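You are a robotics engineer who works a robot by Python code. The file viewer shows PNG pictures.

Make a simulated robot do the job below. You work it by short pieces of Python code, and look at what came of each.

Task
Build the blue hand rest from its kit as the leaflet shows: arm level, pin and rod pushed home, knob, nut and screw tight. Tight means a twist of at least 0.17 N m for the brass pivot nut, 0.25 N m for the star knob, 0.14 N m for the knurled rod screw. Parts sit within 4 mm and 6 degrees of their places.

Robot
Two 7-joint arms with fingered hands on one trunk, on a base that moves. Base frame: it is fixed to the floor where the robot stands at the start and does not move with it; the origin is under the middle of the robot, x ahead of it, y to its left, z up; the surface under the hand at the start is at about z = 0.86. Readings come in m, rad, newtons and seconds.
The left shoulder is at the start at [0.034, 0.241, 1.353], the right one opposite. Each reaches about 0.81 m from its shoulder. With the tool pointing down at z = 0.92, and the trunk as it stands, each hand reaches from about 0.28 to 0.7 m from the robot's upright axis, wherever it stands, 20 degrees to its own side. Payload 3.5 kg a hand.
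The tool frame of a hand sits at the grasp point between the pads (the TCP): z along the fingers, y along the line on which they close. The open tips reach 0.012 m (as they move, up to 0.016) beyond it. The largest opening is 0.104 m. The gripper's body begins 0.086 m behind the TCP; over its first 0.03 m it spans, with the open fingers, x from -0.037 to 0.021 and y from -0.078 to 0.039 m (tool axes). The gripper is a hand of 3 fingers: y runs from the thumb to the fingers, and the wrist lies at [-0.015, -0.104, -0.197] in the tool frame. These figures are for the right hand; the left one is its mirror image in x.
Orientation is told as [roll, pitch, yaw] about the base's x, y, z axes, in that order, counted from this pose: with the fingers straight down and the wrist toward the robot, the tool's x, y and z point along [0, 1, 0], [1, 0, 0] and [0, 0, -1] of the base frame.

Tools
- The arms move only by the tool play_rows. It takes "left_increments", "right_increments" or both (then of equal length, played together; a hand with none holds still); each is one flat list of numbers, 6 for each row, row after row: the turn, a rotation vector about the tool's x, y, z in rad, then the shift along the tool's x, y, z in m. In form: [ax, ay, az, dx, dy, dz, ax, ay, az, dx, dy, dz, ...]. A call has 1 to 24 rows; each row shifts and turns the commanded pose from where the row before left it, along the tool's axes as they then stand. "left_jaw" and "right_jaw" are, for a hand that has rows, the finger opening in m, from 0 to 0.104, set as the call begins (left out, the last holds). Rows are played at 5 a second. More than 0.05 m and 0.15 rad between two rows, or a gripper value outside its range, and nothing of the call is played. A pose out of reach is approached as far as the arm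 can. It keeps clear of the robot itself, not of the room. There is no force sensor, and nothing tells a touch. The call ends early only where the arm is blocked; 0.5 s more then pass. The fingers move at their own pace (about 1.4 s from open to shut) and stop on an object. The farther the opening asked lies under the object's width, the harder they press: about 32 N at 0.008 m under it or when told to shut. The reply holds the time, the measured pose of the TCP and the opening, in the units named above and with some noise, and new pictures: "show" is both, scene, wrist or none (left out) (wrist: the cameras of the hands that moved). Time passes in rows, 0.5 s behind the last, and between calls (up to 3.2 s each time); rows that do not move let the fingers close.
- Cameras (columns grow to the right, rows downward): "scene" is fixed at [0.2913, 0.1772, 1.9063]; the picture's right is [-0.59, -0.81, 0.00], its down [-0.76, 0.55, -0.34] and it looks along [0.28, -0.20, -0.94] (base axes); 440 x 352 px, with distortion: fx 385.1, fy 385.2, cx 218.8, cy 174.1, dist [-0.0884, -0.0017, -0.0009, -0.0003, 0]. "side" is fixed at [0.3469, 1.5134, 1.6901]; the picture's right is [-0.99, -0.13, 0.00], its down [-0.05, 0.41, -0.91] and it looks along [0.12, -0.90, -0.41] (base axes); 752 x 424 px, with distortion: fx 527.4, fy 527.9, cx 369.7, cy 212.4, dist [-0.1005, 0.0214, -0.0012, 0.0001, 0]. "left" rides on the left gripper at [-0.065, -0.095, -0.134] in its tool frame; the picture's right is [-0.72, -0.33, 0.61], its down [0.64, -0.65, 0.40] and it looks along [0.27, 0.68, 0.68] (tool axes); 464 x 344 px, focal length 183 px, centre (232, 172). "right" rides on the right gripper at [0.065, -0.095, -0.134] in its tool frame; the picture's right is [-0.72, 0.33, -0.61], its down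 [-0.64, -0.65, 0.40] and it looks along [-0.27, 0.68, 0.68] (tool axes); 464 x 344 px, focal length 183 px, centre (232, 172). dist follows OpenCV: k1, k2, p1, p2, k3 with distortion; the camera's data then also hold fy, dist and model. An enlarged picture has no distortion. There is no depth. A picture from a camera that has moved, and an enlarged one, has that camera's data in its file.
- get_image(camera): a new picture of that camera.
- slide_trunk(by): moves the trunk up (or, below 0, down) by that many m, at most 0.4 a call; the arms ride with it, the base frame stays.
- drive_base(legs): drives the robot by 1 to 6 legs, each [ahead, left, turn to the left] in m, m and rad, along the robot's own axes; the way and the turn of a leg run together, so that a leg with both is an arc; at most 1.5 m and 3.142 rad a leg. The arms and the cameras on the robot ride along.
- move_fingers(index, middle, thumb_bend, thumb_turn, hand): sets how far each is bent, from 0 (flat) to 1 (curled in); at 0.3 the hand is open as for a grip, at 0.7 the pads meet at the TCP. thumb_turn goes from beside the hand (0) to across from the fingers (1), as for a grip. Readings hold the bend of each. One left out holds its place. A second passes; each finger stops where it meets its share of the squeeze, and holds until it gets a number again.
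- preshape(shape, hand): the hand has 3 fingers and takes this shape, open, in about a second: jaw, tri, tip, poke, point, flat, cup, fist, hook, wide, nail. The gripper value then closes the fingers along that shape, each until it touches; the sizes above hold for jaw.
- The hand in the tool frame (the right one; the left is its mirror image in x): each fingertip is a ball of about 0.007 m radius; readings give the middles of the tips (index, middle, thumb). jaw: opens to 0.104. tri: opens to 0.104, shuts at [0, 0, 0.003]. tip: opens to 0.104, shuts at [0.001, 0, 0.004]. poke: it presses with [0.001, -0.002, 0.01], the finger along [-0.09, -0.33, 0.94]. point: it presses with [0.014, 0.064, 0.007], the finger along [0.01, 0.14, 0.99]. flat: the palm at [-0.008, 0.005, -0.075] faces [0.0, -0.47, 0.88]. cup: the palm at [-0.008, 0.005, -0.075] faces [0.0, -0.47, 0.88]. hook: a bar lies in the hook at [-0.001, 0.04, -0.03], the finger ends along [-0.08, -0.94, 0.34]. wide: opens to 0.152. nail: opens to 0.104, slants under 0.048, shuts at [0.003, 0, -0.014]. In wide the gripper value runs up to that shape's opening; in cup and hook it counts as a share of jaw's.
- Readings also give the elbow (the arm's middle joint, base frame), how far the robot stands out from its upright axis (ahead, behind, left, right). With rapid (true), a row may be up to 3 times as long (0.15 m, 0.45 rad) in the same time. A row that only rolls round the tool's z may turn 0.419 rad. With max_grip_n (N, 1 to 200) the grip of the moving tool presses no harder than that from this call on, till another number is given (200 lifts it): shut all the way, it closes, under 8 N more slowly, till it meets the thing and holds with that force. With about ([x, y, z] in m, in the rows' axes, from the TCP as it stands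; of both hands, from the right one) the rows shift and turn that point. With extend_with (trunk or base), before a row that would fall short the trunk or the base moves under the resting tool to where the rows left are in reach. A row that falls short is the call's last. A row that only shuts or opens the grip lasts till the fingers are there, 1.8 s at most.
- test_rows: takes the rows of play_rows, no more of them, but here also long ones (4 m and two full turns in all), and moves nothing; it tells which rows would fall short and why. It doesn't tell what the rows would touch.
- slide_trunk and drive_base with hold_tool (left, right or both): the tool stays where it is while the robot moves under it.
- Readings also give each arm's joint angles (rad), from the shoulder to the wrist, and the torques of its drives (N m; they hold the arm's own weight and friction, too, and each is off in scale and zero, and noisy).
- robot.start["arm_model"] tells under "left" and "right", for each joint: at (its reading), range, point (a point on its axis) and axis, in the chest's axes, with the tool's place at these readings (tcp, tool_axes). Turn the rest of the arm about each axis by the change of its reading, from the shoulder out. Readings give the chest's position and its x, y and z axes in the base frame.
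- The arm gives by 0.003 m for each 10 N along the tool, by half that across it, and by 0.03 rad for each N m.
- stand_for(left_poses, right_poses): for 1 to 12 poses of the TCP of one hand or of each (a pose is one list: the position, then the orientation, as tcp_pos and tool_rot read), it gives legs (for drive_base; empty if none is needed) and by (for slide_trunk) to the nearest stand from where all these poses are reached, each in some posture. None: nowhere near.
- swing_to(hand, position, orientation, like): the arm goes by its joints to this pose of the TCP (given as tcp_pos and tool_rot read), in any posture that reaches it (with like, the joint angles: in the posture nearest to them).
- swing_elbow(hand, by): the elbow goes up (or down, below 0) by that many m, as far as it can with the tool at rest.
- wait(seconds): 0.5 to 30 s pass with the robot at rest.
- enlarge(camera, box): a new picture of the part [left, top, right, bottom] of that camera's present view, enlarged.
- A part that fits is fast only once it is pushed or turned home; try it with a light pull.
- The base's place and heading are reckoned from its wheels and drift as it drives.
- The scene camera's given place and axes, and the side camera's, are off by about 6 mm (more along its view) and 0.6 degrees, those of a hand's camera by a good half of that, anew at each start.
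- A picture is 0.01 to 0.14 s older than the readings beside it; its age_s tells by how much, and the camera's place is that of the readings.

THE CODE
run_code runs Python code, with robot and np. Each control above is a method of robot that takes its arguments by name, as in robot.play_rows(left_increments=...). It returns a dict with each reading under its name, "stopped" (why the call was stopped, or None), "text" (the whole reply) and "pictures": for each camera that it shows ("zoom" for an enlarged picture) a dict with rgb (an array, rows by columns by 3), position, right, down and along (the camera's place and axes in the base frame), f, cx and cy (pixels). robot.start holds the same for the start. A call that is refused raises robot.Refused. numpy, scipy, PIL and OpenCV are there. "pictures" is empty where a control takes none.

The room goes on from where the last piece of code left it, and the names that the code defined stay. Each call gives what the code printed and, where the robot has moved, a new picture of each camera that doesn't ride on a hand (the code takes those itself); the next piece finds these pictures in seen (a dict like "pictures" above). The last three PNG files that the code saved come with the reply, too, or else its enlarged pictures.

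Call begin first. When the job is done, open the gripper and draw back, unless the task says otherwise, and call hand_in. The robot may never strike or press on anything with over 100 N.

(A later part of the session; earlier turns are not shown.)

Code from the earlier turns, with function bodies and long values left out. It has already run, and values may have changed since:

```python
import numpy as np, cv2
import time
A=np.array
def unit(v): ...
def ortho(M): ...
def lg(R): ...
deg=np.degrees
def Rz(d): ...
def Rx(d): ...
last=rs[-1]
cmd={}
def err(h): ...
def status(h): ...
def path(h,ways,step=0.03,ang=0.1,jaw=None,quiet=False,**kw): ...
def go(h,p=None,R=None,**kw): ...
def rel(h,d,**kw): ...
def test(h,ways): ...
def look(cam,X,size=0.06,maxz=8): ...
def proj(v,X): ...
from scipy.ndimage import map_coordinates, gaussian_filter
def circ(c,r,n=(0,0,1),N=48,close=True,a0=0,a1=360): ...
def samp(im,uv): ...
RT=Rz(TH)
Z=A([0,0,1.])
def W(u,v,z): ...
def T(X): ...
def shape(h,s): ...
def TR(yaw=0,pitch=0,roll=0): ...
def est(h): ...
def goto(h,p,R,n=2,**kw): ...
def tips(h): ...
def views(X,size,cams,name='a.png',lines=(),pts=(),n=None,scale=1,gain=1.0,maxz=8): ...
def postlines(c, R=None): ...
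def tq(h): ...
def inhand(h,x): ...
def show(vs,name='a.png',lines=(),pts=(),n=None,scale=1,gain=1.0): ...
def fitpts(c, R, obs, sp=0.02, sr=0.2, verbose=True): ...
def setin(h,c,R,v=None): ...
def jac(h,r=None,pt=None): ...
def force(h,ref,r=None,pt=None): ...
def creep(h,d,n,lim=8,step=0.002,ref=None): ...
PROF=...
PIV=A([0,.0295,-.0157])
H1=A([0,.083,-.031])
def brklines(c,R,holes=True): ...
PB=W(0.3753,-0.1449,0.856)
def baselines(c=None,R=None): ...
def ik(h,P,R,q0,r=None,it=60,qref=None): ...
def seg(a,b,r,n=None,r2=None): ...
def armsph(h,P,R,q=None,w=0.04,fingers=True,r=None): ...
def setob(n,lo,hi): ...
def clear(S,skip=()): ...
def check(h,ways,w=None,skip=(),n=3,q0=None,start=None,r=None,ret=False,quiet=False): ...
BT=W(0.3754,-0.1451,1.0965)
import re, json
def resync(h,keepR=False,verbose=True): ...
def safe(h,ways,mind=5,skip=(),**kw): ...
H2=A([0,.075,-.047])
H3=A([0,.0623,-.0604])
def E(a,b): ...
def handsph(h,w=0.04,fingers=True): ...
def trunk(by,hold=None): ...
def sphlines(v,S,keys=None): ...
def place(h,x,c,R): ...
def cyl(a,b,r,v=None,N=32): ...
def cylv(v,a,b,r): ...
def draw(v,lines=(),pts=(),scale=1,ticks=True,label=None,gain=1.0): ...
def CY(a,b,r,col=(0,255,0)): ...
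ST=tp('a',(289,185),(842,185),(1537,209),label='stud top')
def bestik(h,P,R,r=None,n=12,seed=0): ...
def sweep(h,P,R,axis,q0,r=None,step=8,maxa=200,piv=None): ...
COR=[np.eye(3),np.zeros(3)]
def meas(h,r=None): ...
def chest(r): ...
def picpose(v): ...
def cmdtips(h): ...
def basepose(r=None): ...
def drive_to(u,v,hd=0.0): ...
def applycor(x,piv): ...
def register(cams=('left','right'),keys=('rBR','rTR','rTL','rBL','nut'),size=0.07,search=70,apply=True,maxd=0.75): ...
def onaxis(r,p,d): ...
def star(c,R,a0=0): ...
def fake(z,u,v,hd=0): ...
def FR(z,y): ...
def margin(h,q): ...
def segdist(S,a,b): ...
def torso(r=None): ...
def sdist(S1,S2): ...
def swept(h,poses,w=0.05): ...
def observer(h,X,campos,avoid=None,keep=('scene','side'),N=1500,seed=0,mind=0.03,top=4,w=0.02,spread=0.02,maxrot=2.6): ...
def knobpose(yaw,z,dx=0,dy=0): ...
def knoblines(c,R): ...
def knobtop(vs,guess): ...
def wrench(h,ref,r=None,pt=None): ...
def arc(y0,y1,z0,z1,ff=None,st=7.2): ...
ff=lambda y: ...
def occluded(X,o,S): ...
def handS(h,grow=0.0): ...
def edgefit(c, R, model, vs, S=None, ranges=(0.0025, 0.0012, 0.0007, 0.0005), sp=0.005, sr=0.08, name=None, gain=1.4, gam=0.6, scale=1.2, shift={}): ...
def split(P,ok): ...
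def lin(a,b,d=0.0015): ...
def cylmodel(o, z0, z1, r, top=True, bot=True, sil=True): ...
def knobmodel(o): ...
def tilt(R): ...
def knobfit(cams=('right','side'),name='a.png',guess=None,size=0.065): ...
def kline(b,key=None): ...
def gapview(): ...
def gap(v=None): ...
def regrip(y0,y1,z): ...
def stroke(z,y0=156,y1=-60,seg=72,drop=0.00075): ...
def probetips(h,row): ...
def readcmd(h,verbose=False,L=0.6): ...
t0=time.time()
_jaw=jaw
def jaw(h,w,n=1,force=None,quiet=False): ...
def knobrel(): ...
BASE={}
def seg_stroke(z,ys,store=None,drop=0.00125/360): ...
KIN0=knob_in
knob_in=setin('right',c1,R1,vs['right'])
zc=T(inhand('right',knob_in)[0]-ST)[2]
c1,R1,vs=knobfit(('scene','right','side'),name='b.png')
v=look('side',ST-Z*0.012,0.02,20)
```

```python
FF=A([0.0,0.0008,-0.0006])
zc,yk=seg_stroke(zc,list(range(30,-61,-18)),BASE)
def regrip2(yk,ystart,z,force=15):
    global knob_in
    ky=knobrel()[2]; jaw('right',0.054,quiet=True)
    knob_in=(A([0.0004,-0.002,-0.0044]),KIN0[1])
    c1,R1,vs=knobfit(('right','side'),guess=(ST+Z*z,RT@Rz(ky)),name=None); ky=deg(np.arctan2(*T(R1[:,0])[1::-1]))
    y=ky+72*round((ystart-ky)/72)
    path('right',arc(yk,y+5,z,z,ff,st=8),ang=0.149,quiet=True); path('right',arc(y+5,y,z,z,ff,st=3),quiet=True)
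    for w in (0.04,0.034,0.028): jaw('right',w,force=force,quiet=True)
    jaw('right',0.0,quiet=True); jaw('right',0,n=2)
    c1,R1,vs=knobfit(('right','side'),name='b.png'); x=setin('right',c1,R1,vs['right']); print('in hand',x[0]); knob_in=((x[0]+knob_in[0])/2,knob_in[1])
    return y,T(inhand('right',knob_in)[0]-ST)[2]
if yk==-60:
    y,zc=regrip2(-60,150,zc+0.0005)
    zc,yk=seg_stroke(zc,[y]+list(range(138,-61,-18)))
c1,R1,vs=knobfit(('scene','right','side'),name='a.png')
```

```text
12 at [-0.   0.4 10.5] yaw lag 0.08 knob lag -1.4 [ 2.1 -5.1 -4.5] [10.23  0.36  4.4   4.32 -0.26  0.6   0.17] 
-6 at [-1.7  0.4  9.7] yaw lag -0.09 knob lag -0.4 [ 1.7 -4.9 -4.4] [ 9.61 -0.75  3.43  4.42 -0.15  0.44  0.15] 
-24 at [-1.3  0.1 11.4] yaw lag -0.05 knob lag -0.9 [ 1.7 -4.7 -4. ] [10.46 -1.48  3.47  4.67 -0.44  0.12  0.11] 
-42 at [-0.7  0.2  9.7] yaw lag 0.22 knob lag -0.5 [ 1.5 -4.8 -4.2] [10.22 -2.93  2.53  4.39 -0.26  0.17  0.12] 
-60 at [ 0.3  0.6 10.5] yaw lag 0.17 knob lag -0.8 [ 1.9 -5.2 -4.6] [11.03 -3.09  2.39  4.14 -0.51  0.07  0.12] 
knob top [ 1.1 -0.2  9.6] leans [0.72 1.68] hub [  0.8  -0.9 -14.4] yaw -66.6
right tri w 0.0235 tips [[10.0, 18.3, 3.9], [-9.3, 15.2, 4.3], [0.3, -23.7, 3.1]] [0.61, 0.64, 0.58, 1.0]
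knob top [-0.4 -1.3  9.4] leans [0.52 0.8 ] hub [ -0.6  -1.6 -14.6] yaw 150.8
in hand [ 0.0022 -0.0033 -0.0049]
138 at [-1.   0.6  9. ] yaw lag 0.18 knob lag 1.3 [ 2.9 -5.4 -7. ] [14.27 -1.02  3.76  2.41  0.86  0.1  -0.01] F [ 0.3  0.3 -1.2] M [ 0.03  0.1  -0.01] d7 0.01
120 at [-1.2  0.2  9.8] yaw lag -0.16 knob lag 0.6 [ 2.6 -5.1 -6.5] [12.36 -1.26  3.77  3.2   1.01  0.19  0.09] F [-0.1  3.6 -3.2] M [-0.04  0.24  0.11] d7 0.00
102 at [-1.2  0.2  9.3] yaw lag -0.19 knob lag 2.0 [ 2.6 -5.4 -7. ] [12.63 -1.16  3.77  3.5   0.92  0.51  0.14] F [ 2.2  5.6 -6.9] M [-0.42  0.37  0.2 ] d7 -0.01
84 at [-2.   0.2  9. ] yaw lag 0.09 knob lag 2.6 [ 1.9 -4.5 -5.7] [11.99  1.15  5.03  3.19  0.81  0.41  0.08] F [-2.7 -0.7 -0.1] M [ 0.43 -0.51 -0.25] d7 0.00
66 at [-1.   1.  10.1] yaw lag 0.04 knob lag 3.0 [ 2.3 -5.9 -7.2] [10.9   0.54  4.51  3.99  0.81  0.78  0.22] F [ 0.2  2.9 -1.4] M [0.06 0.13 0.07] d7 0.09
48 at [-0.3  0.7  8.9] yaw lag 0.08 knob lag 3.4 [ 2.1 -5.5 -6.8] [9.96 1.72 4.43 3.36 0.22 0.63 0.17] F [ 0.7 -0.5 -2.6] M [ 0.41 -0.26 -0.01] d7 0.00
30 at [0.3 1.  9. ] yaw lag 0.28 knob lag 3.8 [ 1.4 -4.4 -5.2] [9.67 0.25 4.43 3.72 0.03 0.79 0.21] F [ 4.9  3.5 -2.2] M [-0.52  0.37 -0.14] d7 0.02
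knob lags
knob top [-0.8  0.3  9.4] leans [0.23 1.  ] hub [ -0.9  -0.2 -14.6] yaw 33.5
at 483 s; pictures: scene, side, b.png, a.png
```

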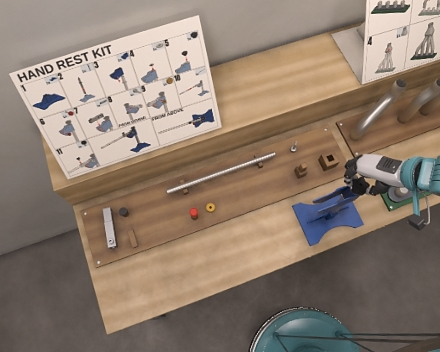

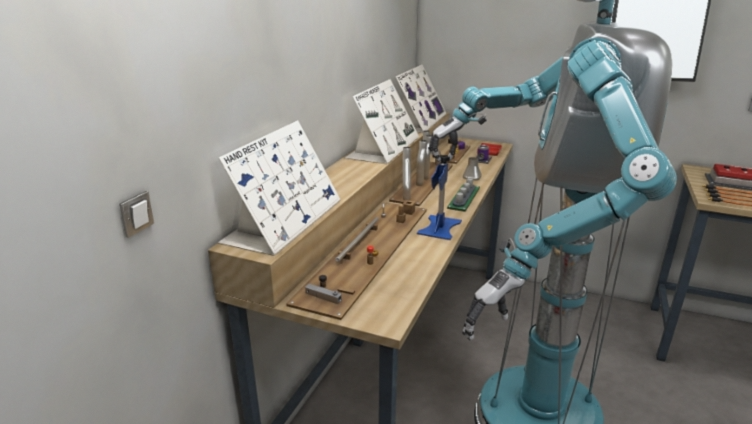

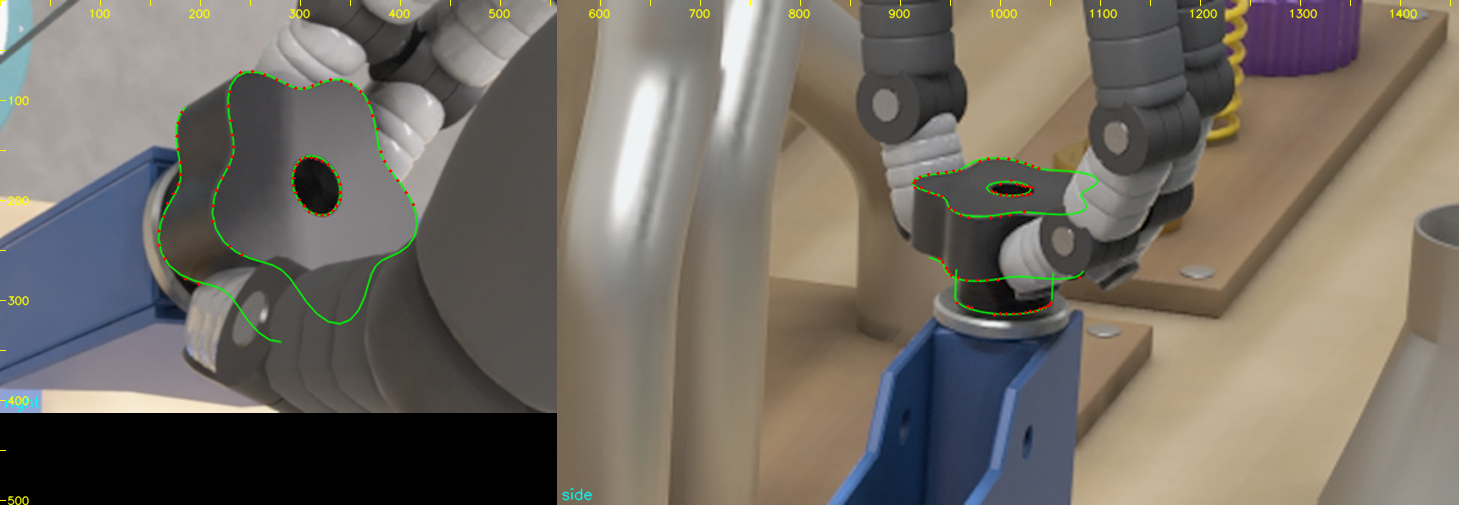

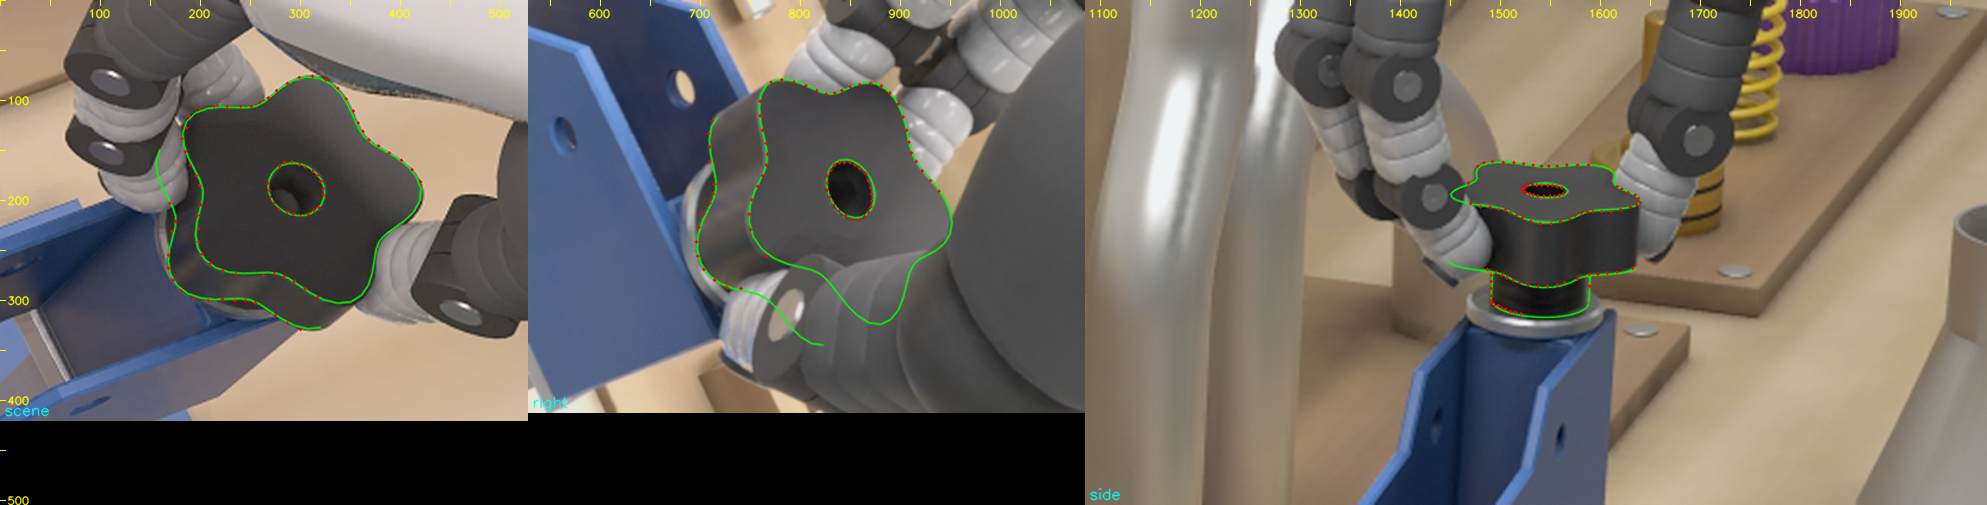

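```python
def seg_stroke(z,ys,store=None,drop=0.00125/360,lim=0.13):
    prev=knobrel()[0]
    for a,b in zip(ys[:-1],ys[1:]):
        z1=z-drop*(a-b); path('right',arc(a,b,z,z1,ff,st=6),ang=0.14,quiet=True); z=z1
        P,Q=est('right'); kr=knobrel(); ks=sorted(BASE); d7=tq('right')[6]-np.interp(b,ks,[BASE[k]['right_joint torques'][6] for k in ks])
        print(round(b),'yaw lag %.2f'%deg(lg(Q@cmd['right'][1].T))[2],'knob lag %.1f yaw %.1f'%(kr[0],kr[2]),tq('right'),'d7 %.2f'%d7)
        if kr[0]-prev>3 or d7>lim: print('resistance'); return z,b
        prev=kr[0]
    return z,b
zc,yk=seg_stroke(zc,list(range(30,-61,-18)))
if yk==-60:
    y,zc=regrip2(-60,150,zc+0.0008)
    zc,yk=seg_stroke(zc,[y]+list(range(138,-61,-18)))
c1,R1,vs=knobfit(('scene','right','side'),name='a.png')
```

```text
12 yaw lag -0.12 knob lag 2.9 yaw 14.9 [ 9.64 -1.    3.53  4.38  0.25  1.05  0.25] d7 0.08
-6 yaw lag -0.02 knob lag 2.5 yaw -3.4 [ 9.59 -1.32  3.6   3.86 -0.12  0.91  0.26] d7 0.11
-24 yaw lag -0.02 knob lag 2.8 yaw -21.1 [ 9.92 -1.86  2.61  4.07  0.09  0.58  0.23] d7 0.12
-42 yaw lag 0.09 knob lag 4.4 yaw -37.4 [11.02 -3.01  2.79  4.31 -0.21  0.5   0.26] d7 0.14
resistance
knob top [0.3 0.4 9.2] leans [-0.08  0.54] hub [  0.4   0.1 -14.8] yaw -37.8
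at 487 s; pictures: scene, side, a.png
```

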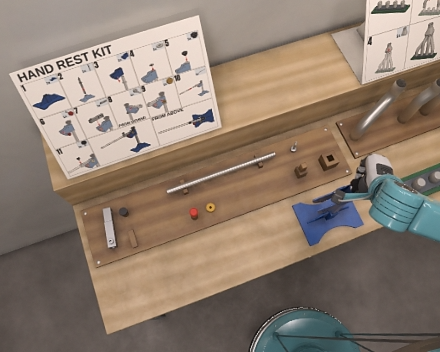

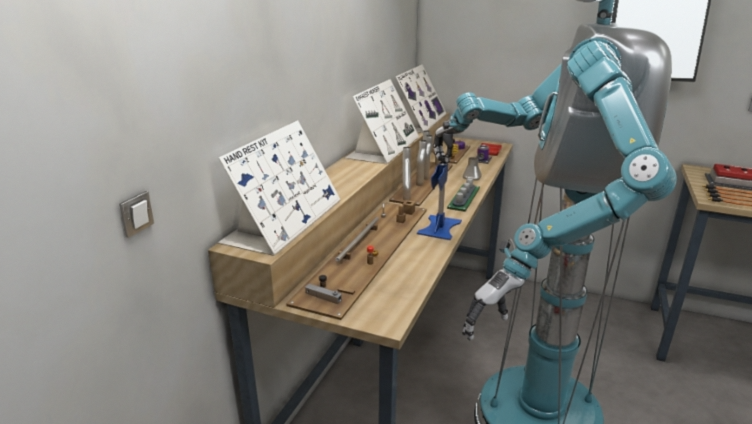

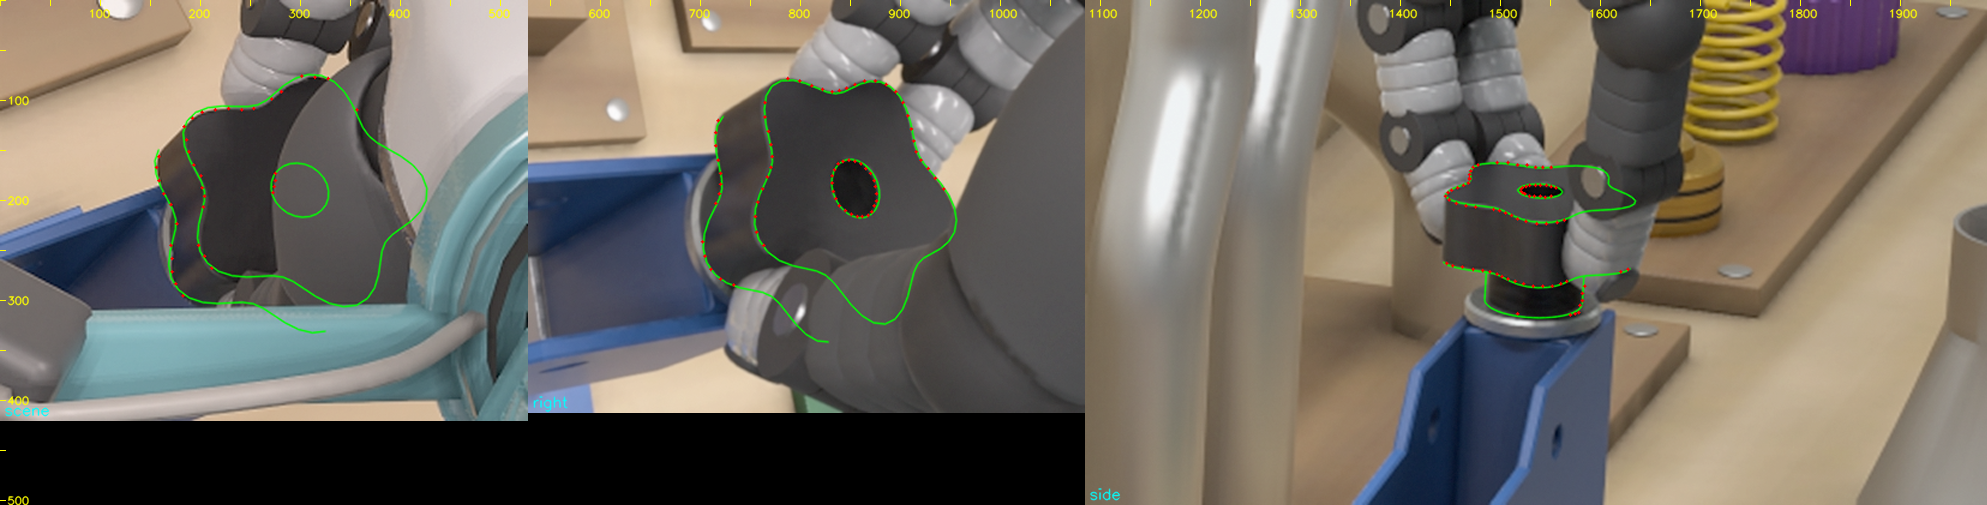

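```python
BP=A([(.0618,.0845),(-.0618,.0845),(-.0618,-.0845),(.0618,-.0845)])
def basemodel(o):
    z=0.0; L=[]
    for s in (1,-1):
        L.append(lin((.060,s*.0845,z),(-.060,s*.0845,z),0.003))
        for t in (1,-1): L.append(lin((t*.0618,s*.083,z),(t*.0618,s*.062,z),0.003))
    return L
BB=(W(0.375,-0.1445,0.856),RT)
def basefit(name=None):
    global BB
    vs={k:look(k,BB[0],0.17) for k in ('scene','side')}
    c,R=edgefit(*BB,basemodel,vs,np.r_[handS('right'),handS('left')],sp=A([.01,.01,.0003]),sr=A([.002,.002,.1]),ranges=(0.004,0.002,0.001),name=name)
    BB=(c,R); print('base',T(c).round(4),'turn',deg(lg(R@RT.T))[2].round(2))
basefit()
y,zc=regrip2(yk,106,zc+0.0008,force=20)
zc,yk=seg_stroke(zc,[y]+list(range(102,-61,-9)),lim=0.2); basefit('c.png')
c1,R1,vs=knobfit(('scene','right','side'),name='a.png')
```

```text
base [ 0.3748 -0.1445  0.8561] turn -0.15
knob top [ 0.9 -0.   9.1] leans [-0.4   0.58] hub [  1.   -0.3 -14.9] yaw -37.0
right tri w 0.0259 tips [[9.1, 18.1, 3.4], [-9.7, 19.2, 2.8], [0.1, -20.8, 2.7]] [0.62, 0.62, 0.6, 1.0]
knob top [-0.5 -0.6  7.6] leans [ 2.07 -2.77] hub [ -1.3   0.5 -16.3] yaw 108.0
in hand [-0.     -0.0004 -0.0054]
102 yaw lag 0.06 knob lag 3.5 yaw 105.7 [13.48 -1.16  4.34  2.49  0.64  0.99  0.08] d7 -0.07
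resistance
base [ 0.3748 -0.1445  0.8562] turn -0.16
knob top [0.4 0.1 8. ] leans [ 1.4 -2.4] hub [ -0.1   1.1 -16. ] yaw 106.9
at 498 s; pictures: scene, side, b.png, c.png, a.png
```

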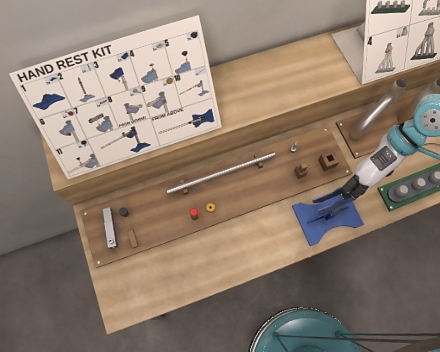

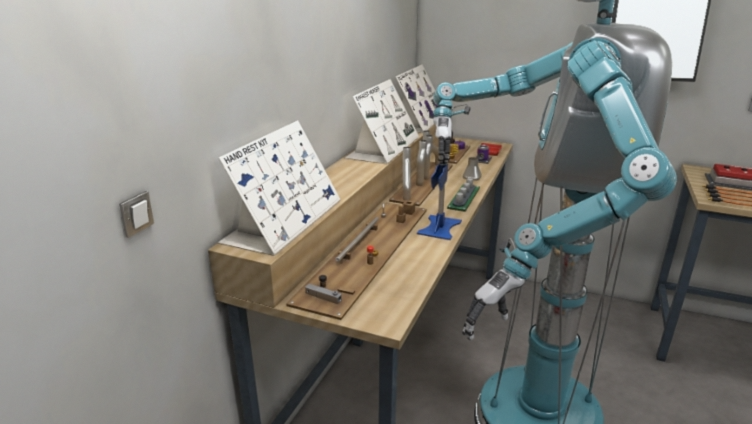

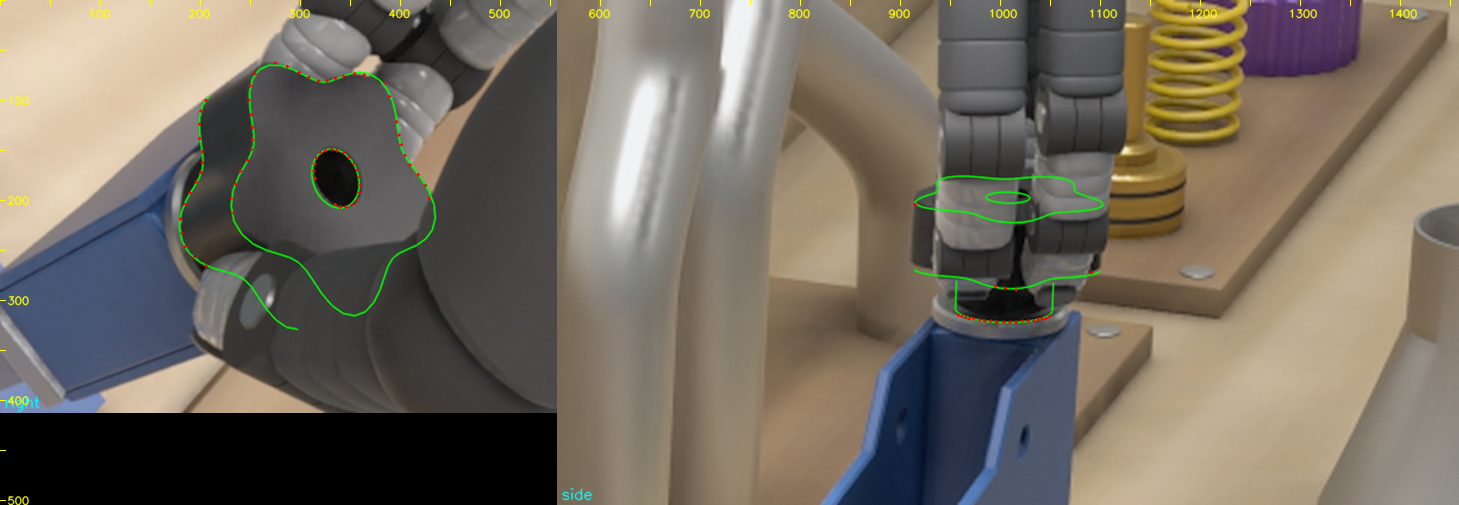

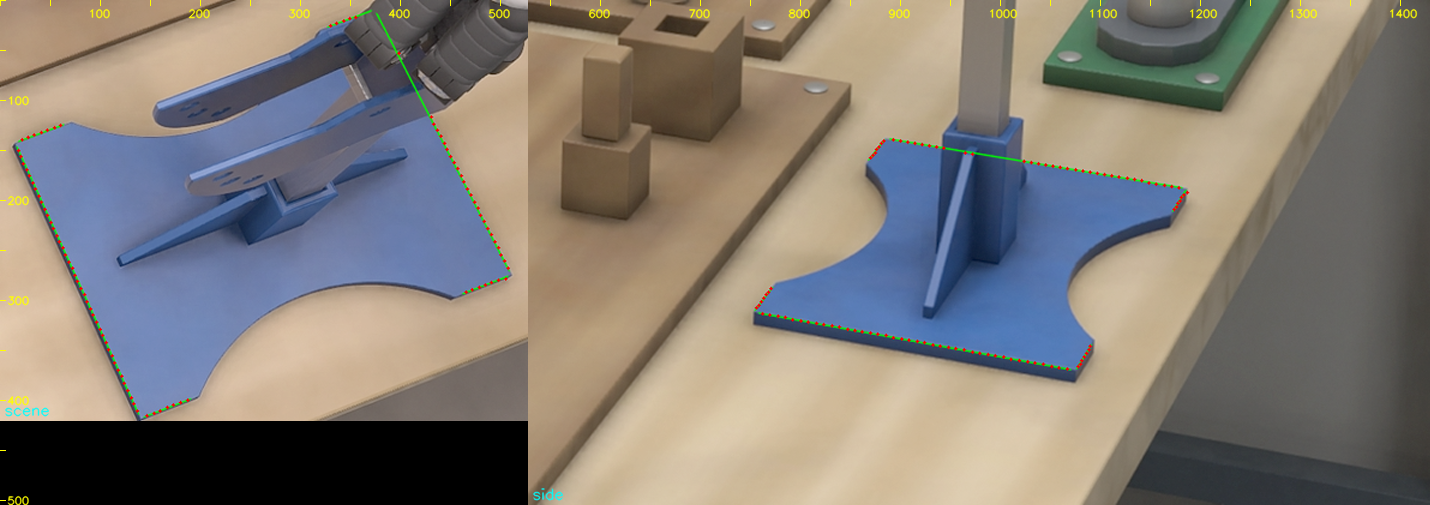

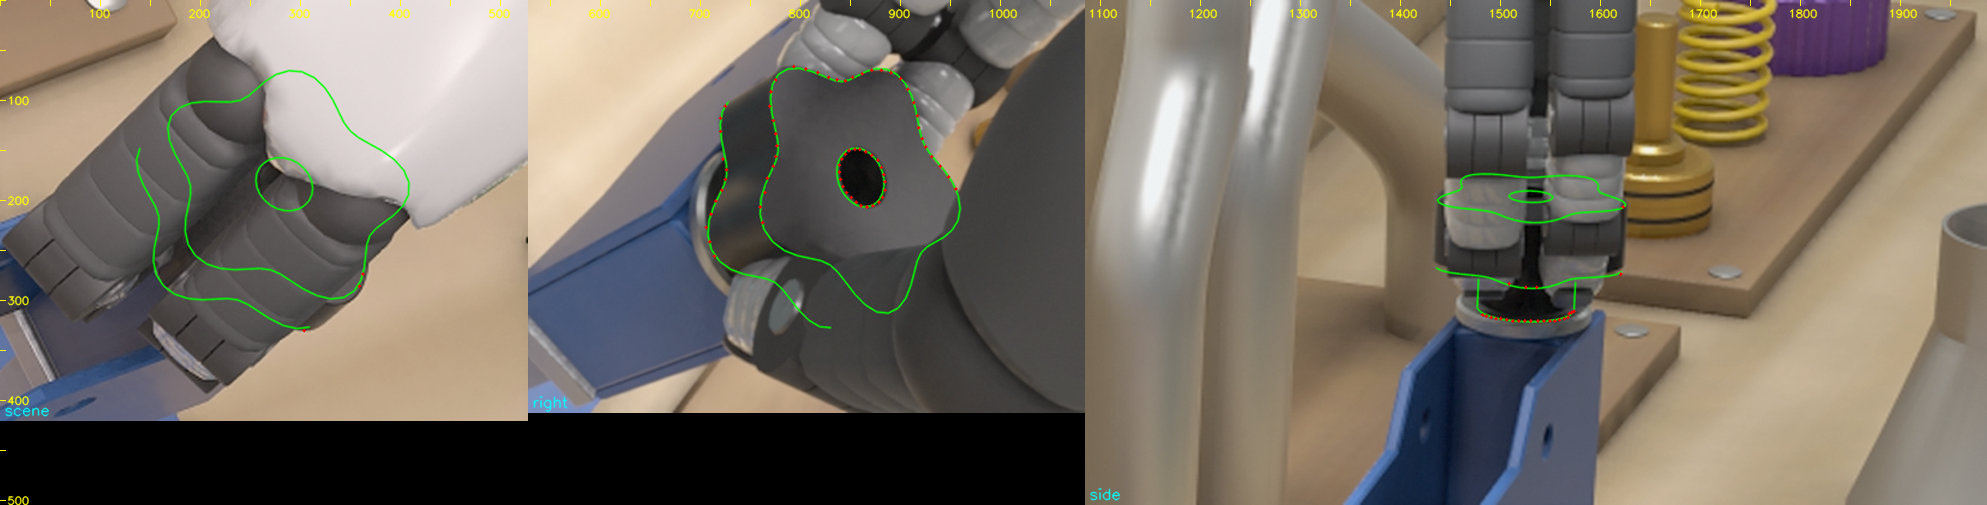

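```python
def fine(z,y,n,step=6,lim=0.3,laglim=14):
    ks=sorted(BASE)
    for i in range(n):
        b=y-step; path('right',arc(y,b,z,z,ff,st=3),ang=0.14,quiet=True); y=b
        P,Q=est('right'); kr=knobrel(); tb=A([np.interp(b,ks,[BASE[k]['right_joint torques'][j] for k in ks]) for j in range(7)])
        F,M=wrench('right',{'right_joint torques':tb},pt=P); d=tq('right')-tb
        print(round(b),'yaw lag %.2f'%deg(lg(Q@cmd['right'][1].T))[2],'knob lag %.1f yaw %.1f'%(kr[0],kr[2]),'dtau',d.round(2),'F',F.round(1),'M',M.round(2),last['right_width'])
        if d[6]>lim or kr[0]>laglim or y<-58: break
    basefit(); return y
yk=fine(zc,102,8)
```

```text
96 yaw lag 0.12 knob lag 3.8 yaw 100.1 dtau [-0.54 -1.82 -0.78 -0.14 -0.12  0.54  0.05] F [ 3.4  4.5 -4. ] M [-0.38  0.38  0.1 ] 0.0255
90 yaw lag 0.33 knob lag 2.9 yaw 93.3 dtau [-1.24 -1.92 -0.04  0.55  0.23  0.87  0.11] F [-0.4  4.  -2.8] M [ 0.13 -0.5  -0.46] 0.0255
84 yaw lag 0.22 knob lag 3.2 yaw 87.6 dtau [-0.95 -1.85  0.14  1.21  0.57  0.76  0.21] F [-3.2  3.3 -0.6] M [ 0.29 -0.8  -0.65] 0.0254
78 yaw lag 0.34 knob lag 3.0 yaw 81.5 dtau [-1.   -2.44 -0.53  0.63  0.31  0.56  0.2 ] F [ 0.5  5.1 -2.7] M [-0.17 -0.08 -0.27] 0.0254
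72 yaw lag 0.43 knob lag 4.5 yaw 77.0 dtau [-1.13 -1.5  -0.54  0.39  0.35  0.38  0.24] F [-0.5  3.1 -2.3] M [ 0.12 -0.15 -0.31] 0.0254
66 yaw lag 0.41 knob lag 3.1 yaw 69.7 dtau [ 0.34 -2.76 -0.42  0.05  0.1   0.61  0.23] F [ 5.   6.7 -3.2] M [-0.57  0.57 -0.06] 0.0249
60 yaw lag 0.47 knob lag 4.0 yaw 64.6 dtau [-0.03 -1.02  0.24 -0.19  0.05  0.6   0.22] F [ 2.4  2.4 -2. ] M [ 0.14  0.05 -0.2 ] 0.0245
54 yaw lag 0.53 knob lag 4.8 yaw 59.4 dtau [ 0.59 -0.82  0.69 -0.09  0.03  0.68  0.23] F [ 2.5  1.9 -0.8] M [ 0.22  0.05 -0.17] 0.0246
base [ 0.3744 -0.1439  0.8562] turn -0.67
at 505 s; pictures: scene, side, 1086_zoom.png, 1087_zoom.png, 1088_zoom.png
```

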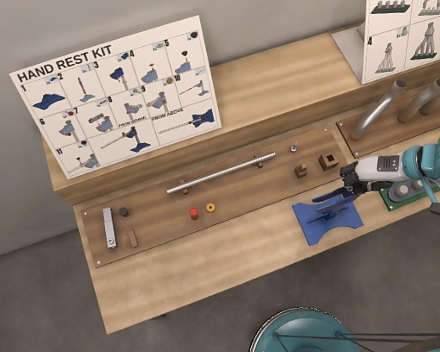

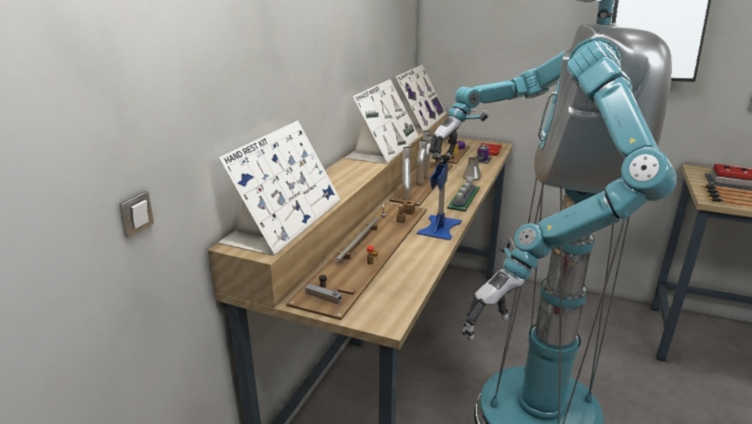

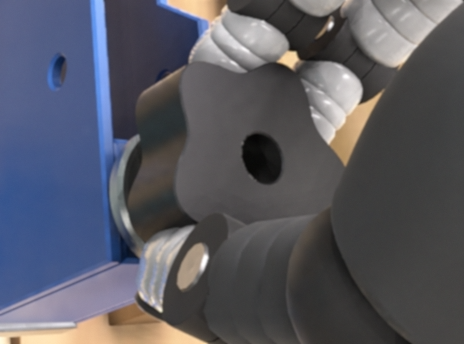

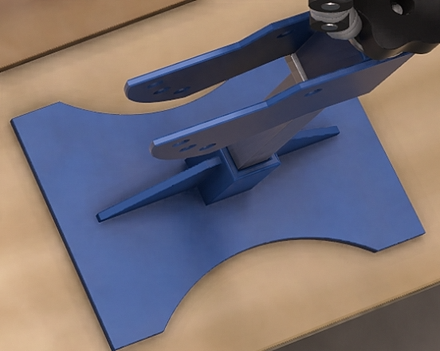

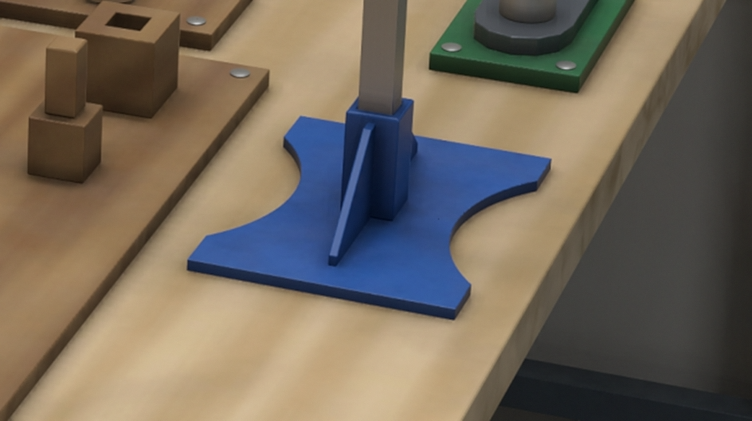

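```python
def basefit(name=None,span=12):
    global BB
    vs={k:look(k,BB[0],0.18) for k in ('scene','side')}; S=np.r_[handS('right'),handS('left')]
    v=vs['scene']; hsv=cv2.cvtColor(v['rgb'],cv2.COLOR_RGB2HSV); m=gaussian_filter(((v['rgb'][...,2].astype(int)-v['rgb'][...,0])>20).astype(np.float32),1.5)
    Ls=basemodel(None); M=np.concatenate(Ls); Nn=np.concatenate([np.tile(A([0,np.sign(L[0,1]),0]) if abs(L[0,1]-L[-1,1])<1e-6 else A([np.sign(L[0,0]),0,0]),(len(L),1)) for L in Ls])
    best=(-1e9,)
    for a in np.arange(-span,span+.1,1):
        R=BB[1]@Rz(a)
        for du in np.arange(-.008,.0081,.002):
            for dv in np.arange(-.008,.0081,.002):
                c=BB[0]+W(du,dv,0); s=(samp(m,proj(v,c+(M-Nn*.0015)@R.T))-samp(m,proj(v,c+(M+Nn*.0025)@R.T))).mean()
                if s>best[0]: best=(s,c,R)
    c,R=edgefit(best[1],best[2],basemodel,vs,S,sp=A([.01,.01,.0003]),sr=A([.002,.002,.1]),ranges=(0.002,0.0012,0.0008),name=name)
    BB=(c,R); print('base',T(c).round(4),'turn',deg(lg(R@RT.T))[2].round(2))
basefit('a.png')
def brkmodel(o):
    L=[]; s=np.sign(o[0]) if abs(o[0])>0.0142 else 0
    top=[(-.0115,0),(.039,0),(.049,-.016),(.097,-.020)]
    for sd in (-1,1):
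        # outer outline of each plate
        x=sd*.0142
        if sd==-s or s==0:
            for a,b in zip(top[:-1],top[1:]): L.append(lin((x,a[0],a[1]-.0005),(x,b[0],b[1]-.0005),0.002))
    if s:
        for hp in (PIV,H1,H2,H3): L.append(circ(hp+[s*.0143,0,0],0.0034,(1,0,0),12))
        for a,b in zip(PROF[3:8],PROF[4:9]): L.append(lin((s*.0138,*a),(s*.0138,*b),0.002))
    return L
vs=views(BT+W(0,0.04,-0.035),0.12,['scene','right','side'],'b.png',scale=1.2,gain=1.3,lines=brklines(W(0.375,-0.1435,1.096),BB[1]))
```

```text
base [ 0.3743 -0.1439  0.8561] turn -0.68
at 505 s; pictures: a.png, b.png
```

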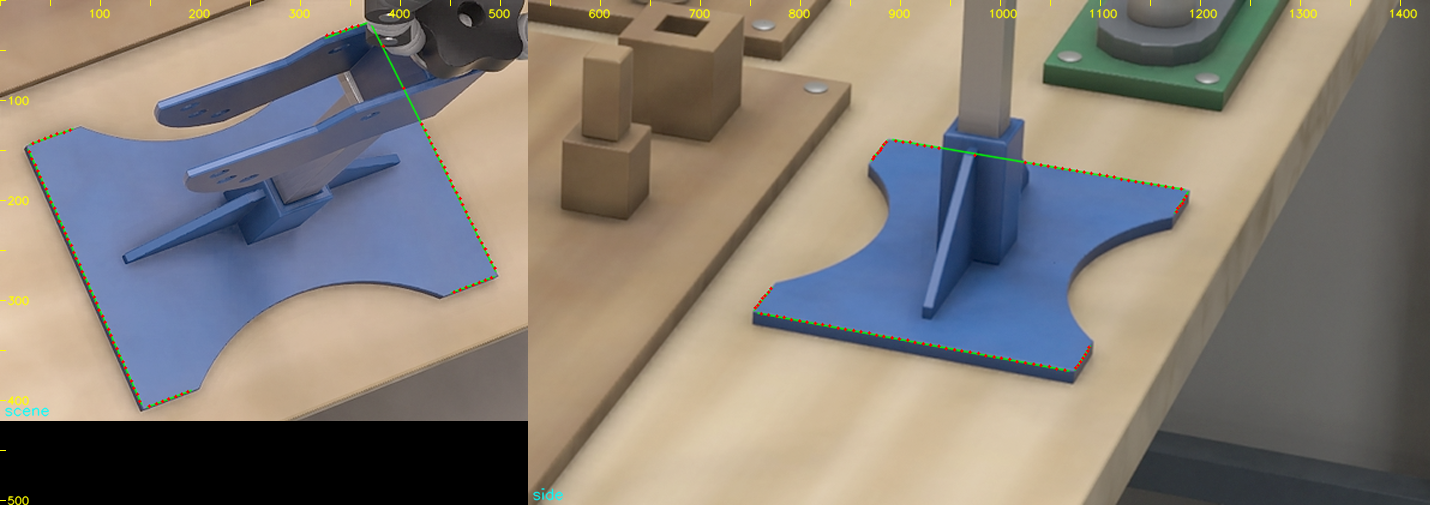

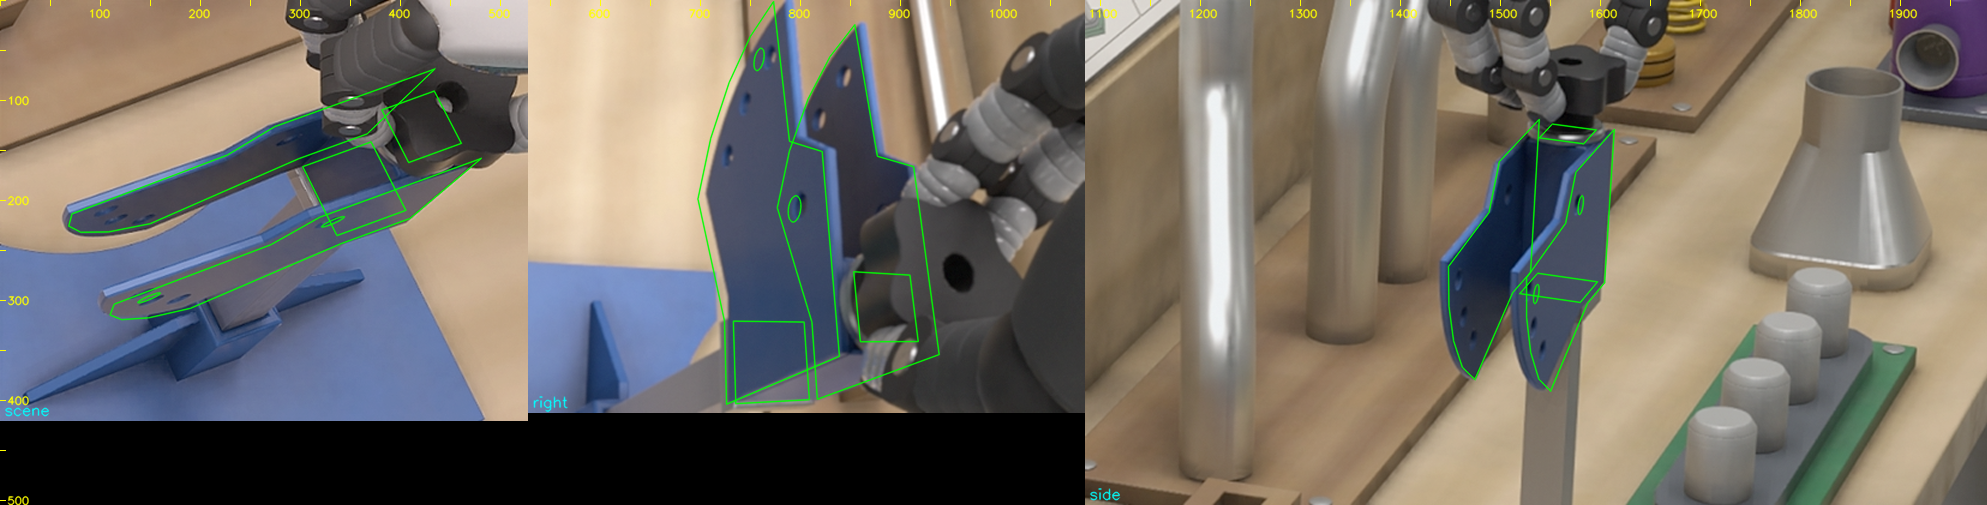

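```python
BC,BR=edgefit(W(0.375,-0.1425,1.096),RT@Rz(-1.7),brkmodel,vs,handS('right'),name='b.png'); print(T(BC),deg(T(lg(BR@RT.T))).round(2))
shape('left','tri'); jaw('left',0.06)
Rn=FR((0,-1,-0.3),(1,0,0)); pn=BC+BR@A([0,0.066,-0.036])-Rn[:,2]*0.003
ways=[(W(0.25,0.35,1.03),TR(20,0,-35)),(W(0.36,0.12,1.08),Rn),(pn-Rn[:,2]*0.07,Rn)]
print(test('left',ways+[(pn,Rn)])); check('left',ways+[(pn,Rn)],skip=[('fingers','nose')],n=5)
```

```text
[ 0.3756 -0.1417  1.0958] [-1.23  1.11 -2.31]
left tri w 0.061 tips [[-9.2, 37.2, 3.9], [8.3, 37.1, 3.9], [-0.1, -38.9, 2.9]] [0.47, 0.47, 0.46, 0.99]
left cmd off record by mm [-0.9 -0.1 -0. ] deg [-0.05  0.    0.02]
every row is in reach
left fingertips at the last pose, as now bent (base frame): [[0.38, -0.185, 1.066], [0.382, -0.18, 1.049], [0.308, -0.162, 1.058]]
clear [(27, ('fingers', 'brk'), '37/37'), (37, ('palm', 'nose'), '37/37'), (48, ('fingers', 'knobtop'), '37/37'), (55, ('fingers', 'post'), '37/37'), (57, ('arm', 'other arm'), '37/37')] ik err 0.0 q [ 0.54  0.28 -1.23  1.01  0.31  0.29  1.73]
at 507 s; pictures: scene, side, b.png
```

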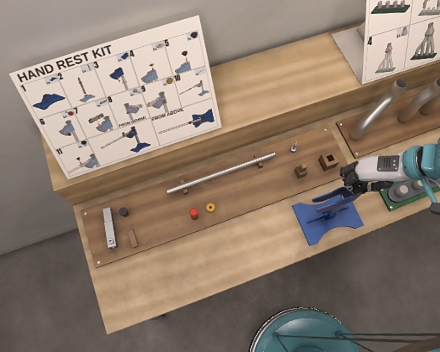

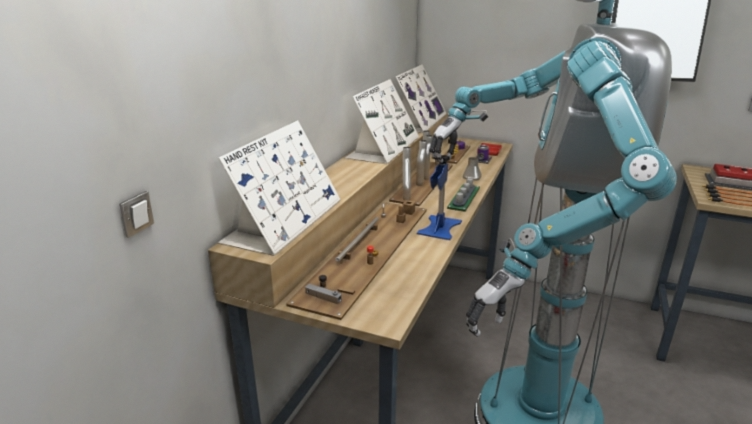

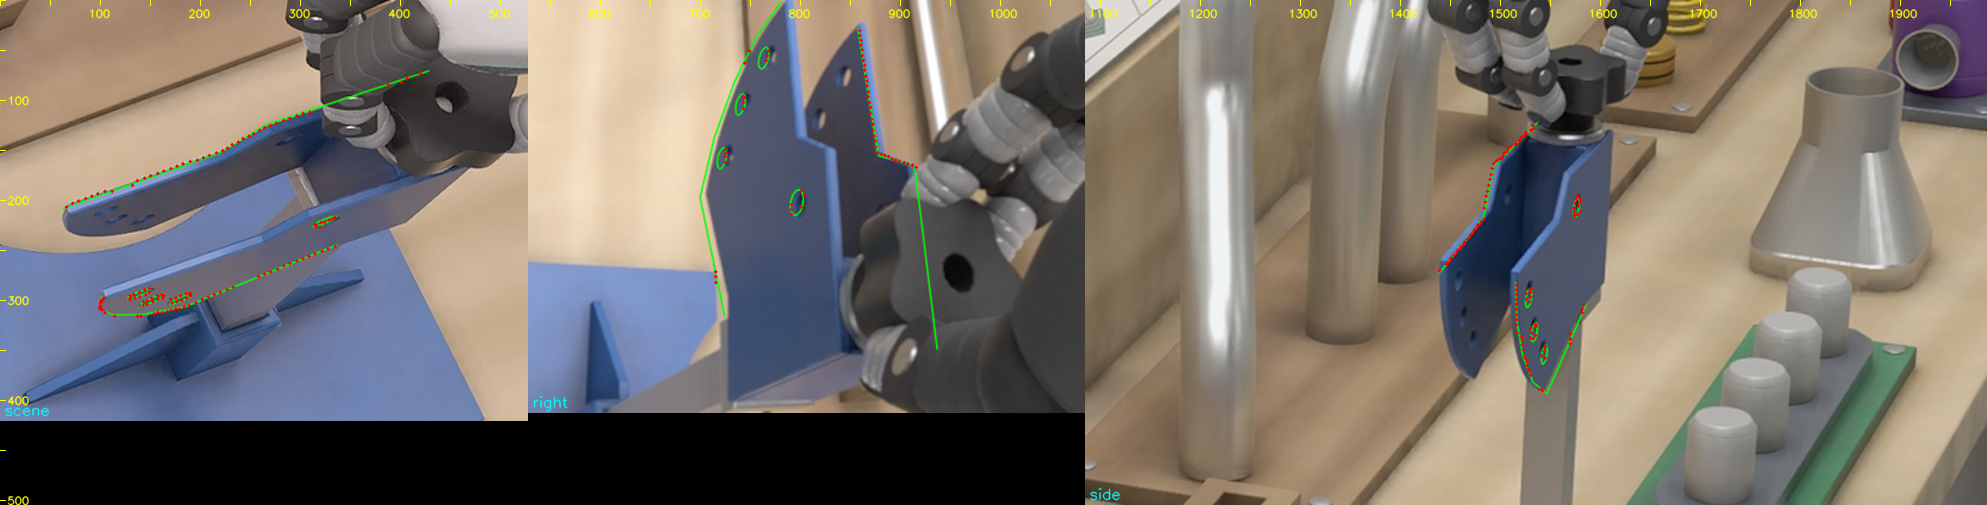

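```python
path('left',ways,quiet=True); goto('left',pn-Rn[:,2]*0.05,Rn); goto('left',pn,Rn,step=0.01); jaw('left',0.042)
vs=views(pn,0.12,['scene','left','right'],'a.png',scale=1.2,gain=1.3,pts=tips('left'))
print([(BR.T@(t-BC)).round(4) for t in tips('left')])
```

```text
left at [ 0.3781 -0.0261  1.0738] off mm [ 0.5 -0.3  0.1] deg [-0.14 -0.2  -0.02] q [ 0.55  0.43 -1.25  1.14  0.32  0.3   1.78]
left at [ 0.378  -0.0743  1.0592] off mm [ 0.5 -0.7 -0.1] deg [-0.21 -0.33  0.4 ] q [ 0.53  0.27 -1.22  1.    0.31  0.3   1.72]
left tri w 0.0405 tips [[-8.5, 28.2, 4.3], [8.9, 26.9, 3.8], [0.0, -26.2, 2.9]] [0.55, 0.55, 0.55, 1.0]
left cmd off record by mm [-0.5 -1.1 -1.2] deg [ 0.14 -0.07  0.03]
[array([ 0.0286,  0.0631, -0.0275]), array([ 0.0275,  0.0689, -0.044 ]), array([-0.0257,  0.0645, -0.0366])]
at 518 s; pictures: scene, side, a.png
```

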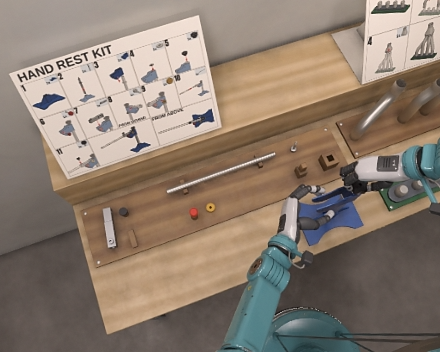

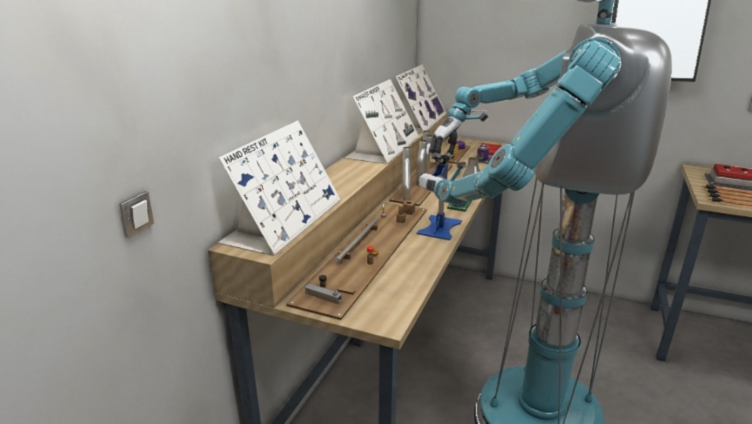

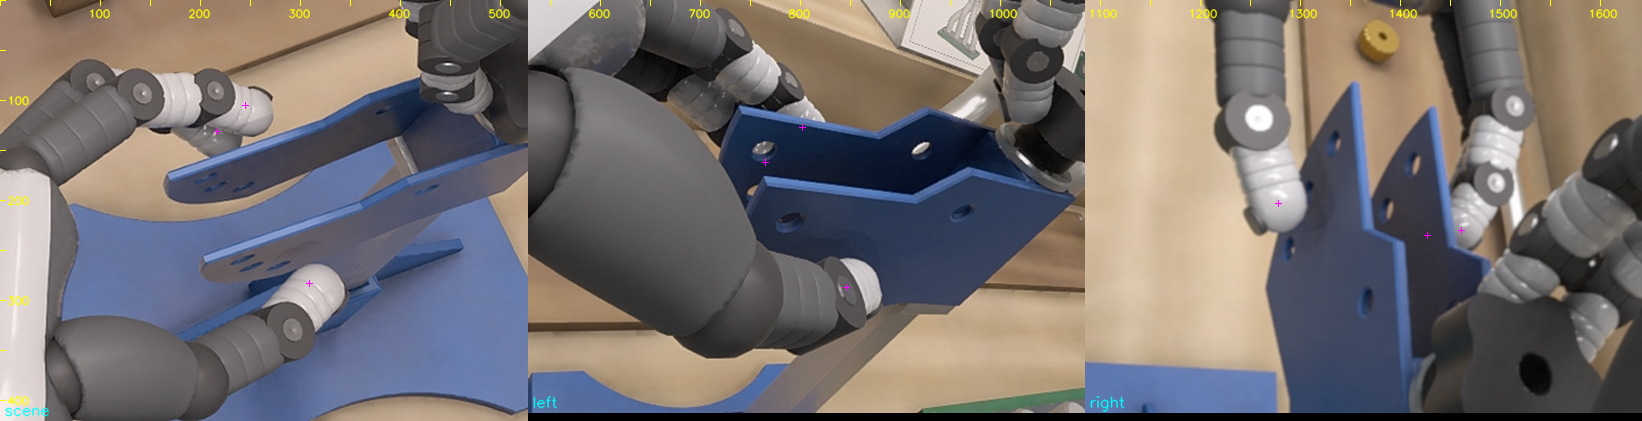

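```python
rel('left',W(-0.001,0,0),quiet=True)
for w in (0.033,0.027): jaw('left',w,force=20,quiet=True)
jaw('left',0.0); jaw('left',0,n=2,quiet=True); refL=last
yk=fine(zc,yk,9,lim=0.40,laglim=14); print('left F',force('left',refL).round(1))
```

```text
left tri w 0.0278 tips [[-8.9, 20.9, 2.5], [8.4, 20.8, 4.5], [0.4, -17.4, 2.1]] [0.59, 0.59, 0.6, 1.0]
48 yaw lag 0.64 knob lag 8.2 yaw 56.9 dtau [ 1.92  1.5   1.1  -1.62 -0.55  0.55  0.04] F [ 5.8 -2.  -1.5] M [0.59 0.25 0.16] 0.0249
42 yaw lag 0.71 knob lag 10.0 yaw 52.8 dtau [ 2.19  0.53  1.81 -1.54 -1.    0.53  0.17] F [ 7.1  0.9 -1.1] M [-0.19  0.11 -0.36] 0.0253
36 yaw lag 0.50 knob lag 9.6 yaw 46.2 dtau [ 2.79  1.67  2.61 -2.28 -1.55  0.16  0.11] F [ 8.5 -0.8 -0.5] M [-0.35  0.14 -0.44] 0.0253
30 yaw lag 1.11 knob lag 8.6 yaw 39.7 dtau [ 2.75  1.22  2.54 -2.06 -1.5   0.04  0.17] F [ 8.5  0.2 -0.3] M [-0.56  0.24 -0.55] 0.0251
24 yaw lag 0.79 knob lag 9.4 yaw 34.3 dtau [ 1.72  2.53  1.9  -2.21 -1.26 -0.29  0.2 ] F [ 5.5 -3.1 -1. ] M [ 0.03 -0.03 -0.41] 0.0251
18 yaw lag 0.72 knob lag 10.2 yaw 29.0 dtau [ 2.03  1.56  2.04 -1.76 -1.25 -0.12  0.28] F [ 6.2 -1.1 -0.6] M [-0.19  0.05 -0.53] 0.0249
12 yaw lag 1.36 knob lag 10.4 yaw 23.8 dtau [ 1.65  2.49  2.04 -2.09 -1.19 -0.22  0.23] F [ 6.  -3.5 -1.1] M [ 0.22  0.09 -0.26] 0.0246
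6 yaw lag 1.33 knob lag 11.7 yaw 19.0 dtau [ 1.72  2.78  2.25 -1.94 -1.24 -0.44  0.31] F [ 5.  -4.2 -0. ] M [ 0.21  0.04 -0.37] 0.0246
0 yaw lag 1.15 knob lag 13.4 yaw 14.6 dtau [ 1.32  3.06  1.62 -2.31 -1.33 -0.6   0.37] F [ 4.7 -3.7 -1.9] M [ 0.01 -0.2  -0.59] 0.0244
base [ 0.3741 -0.1437  0.8561] turn -0.96
left F [-2.2  2.  -0.4]
at 529 s; pictures: scene, side, 1148_zoom.png, 1149_zoom.png, 1150_zoom.png
```

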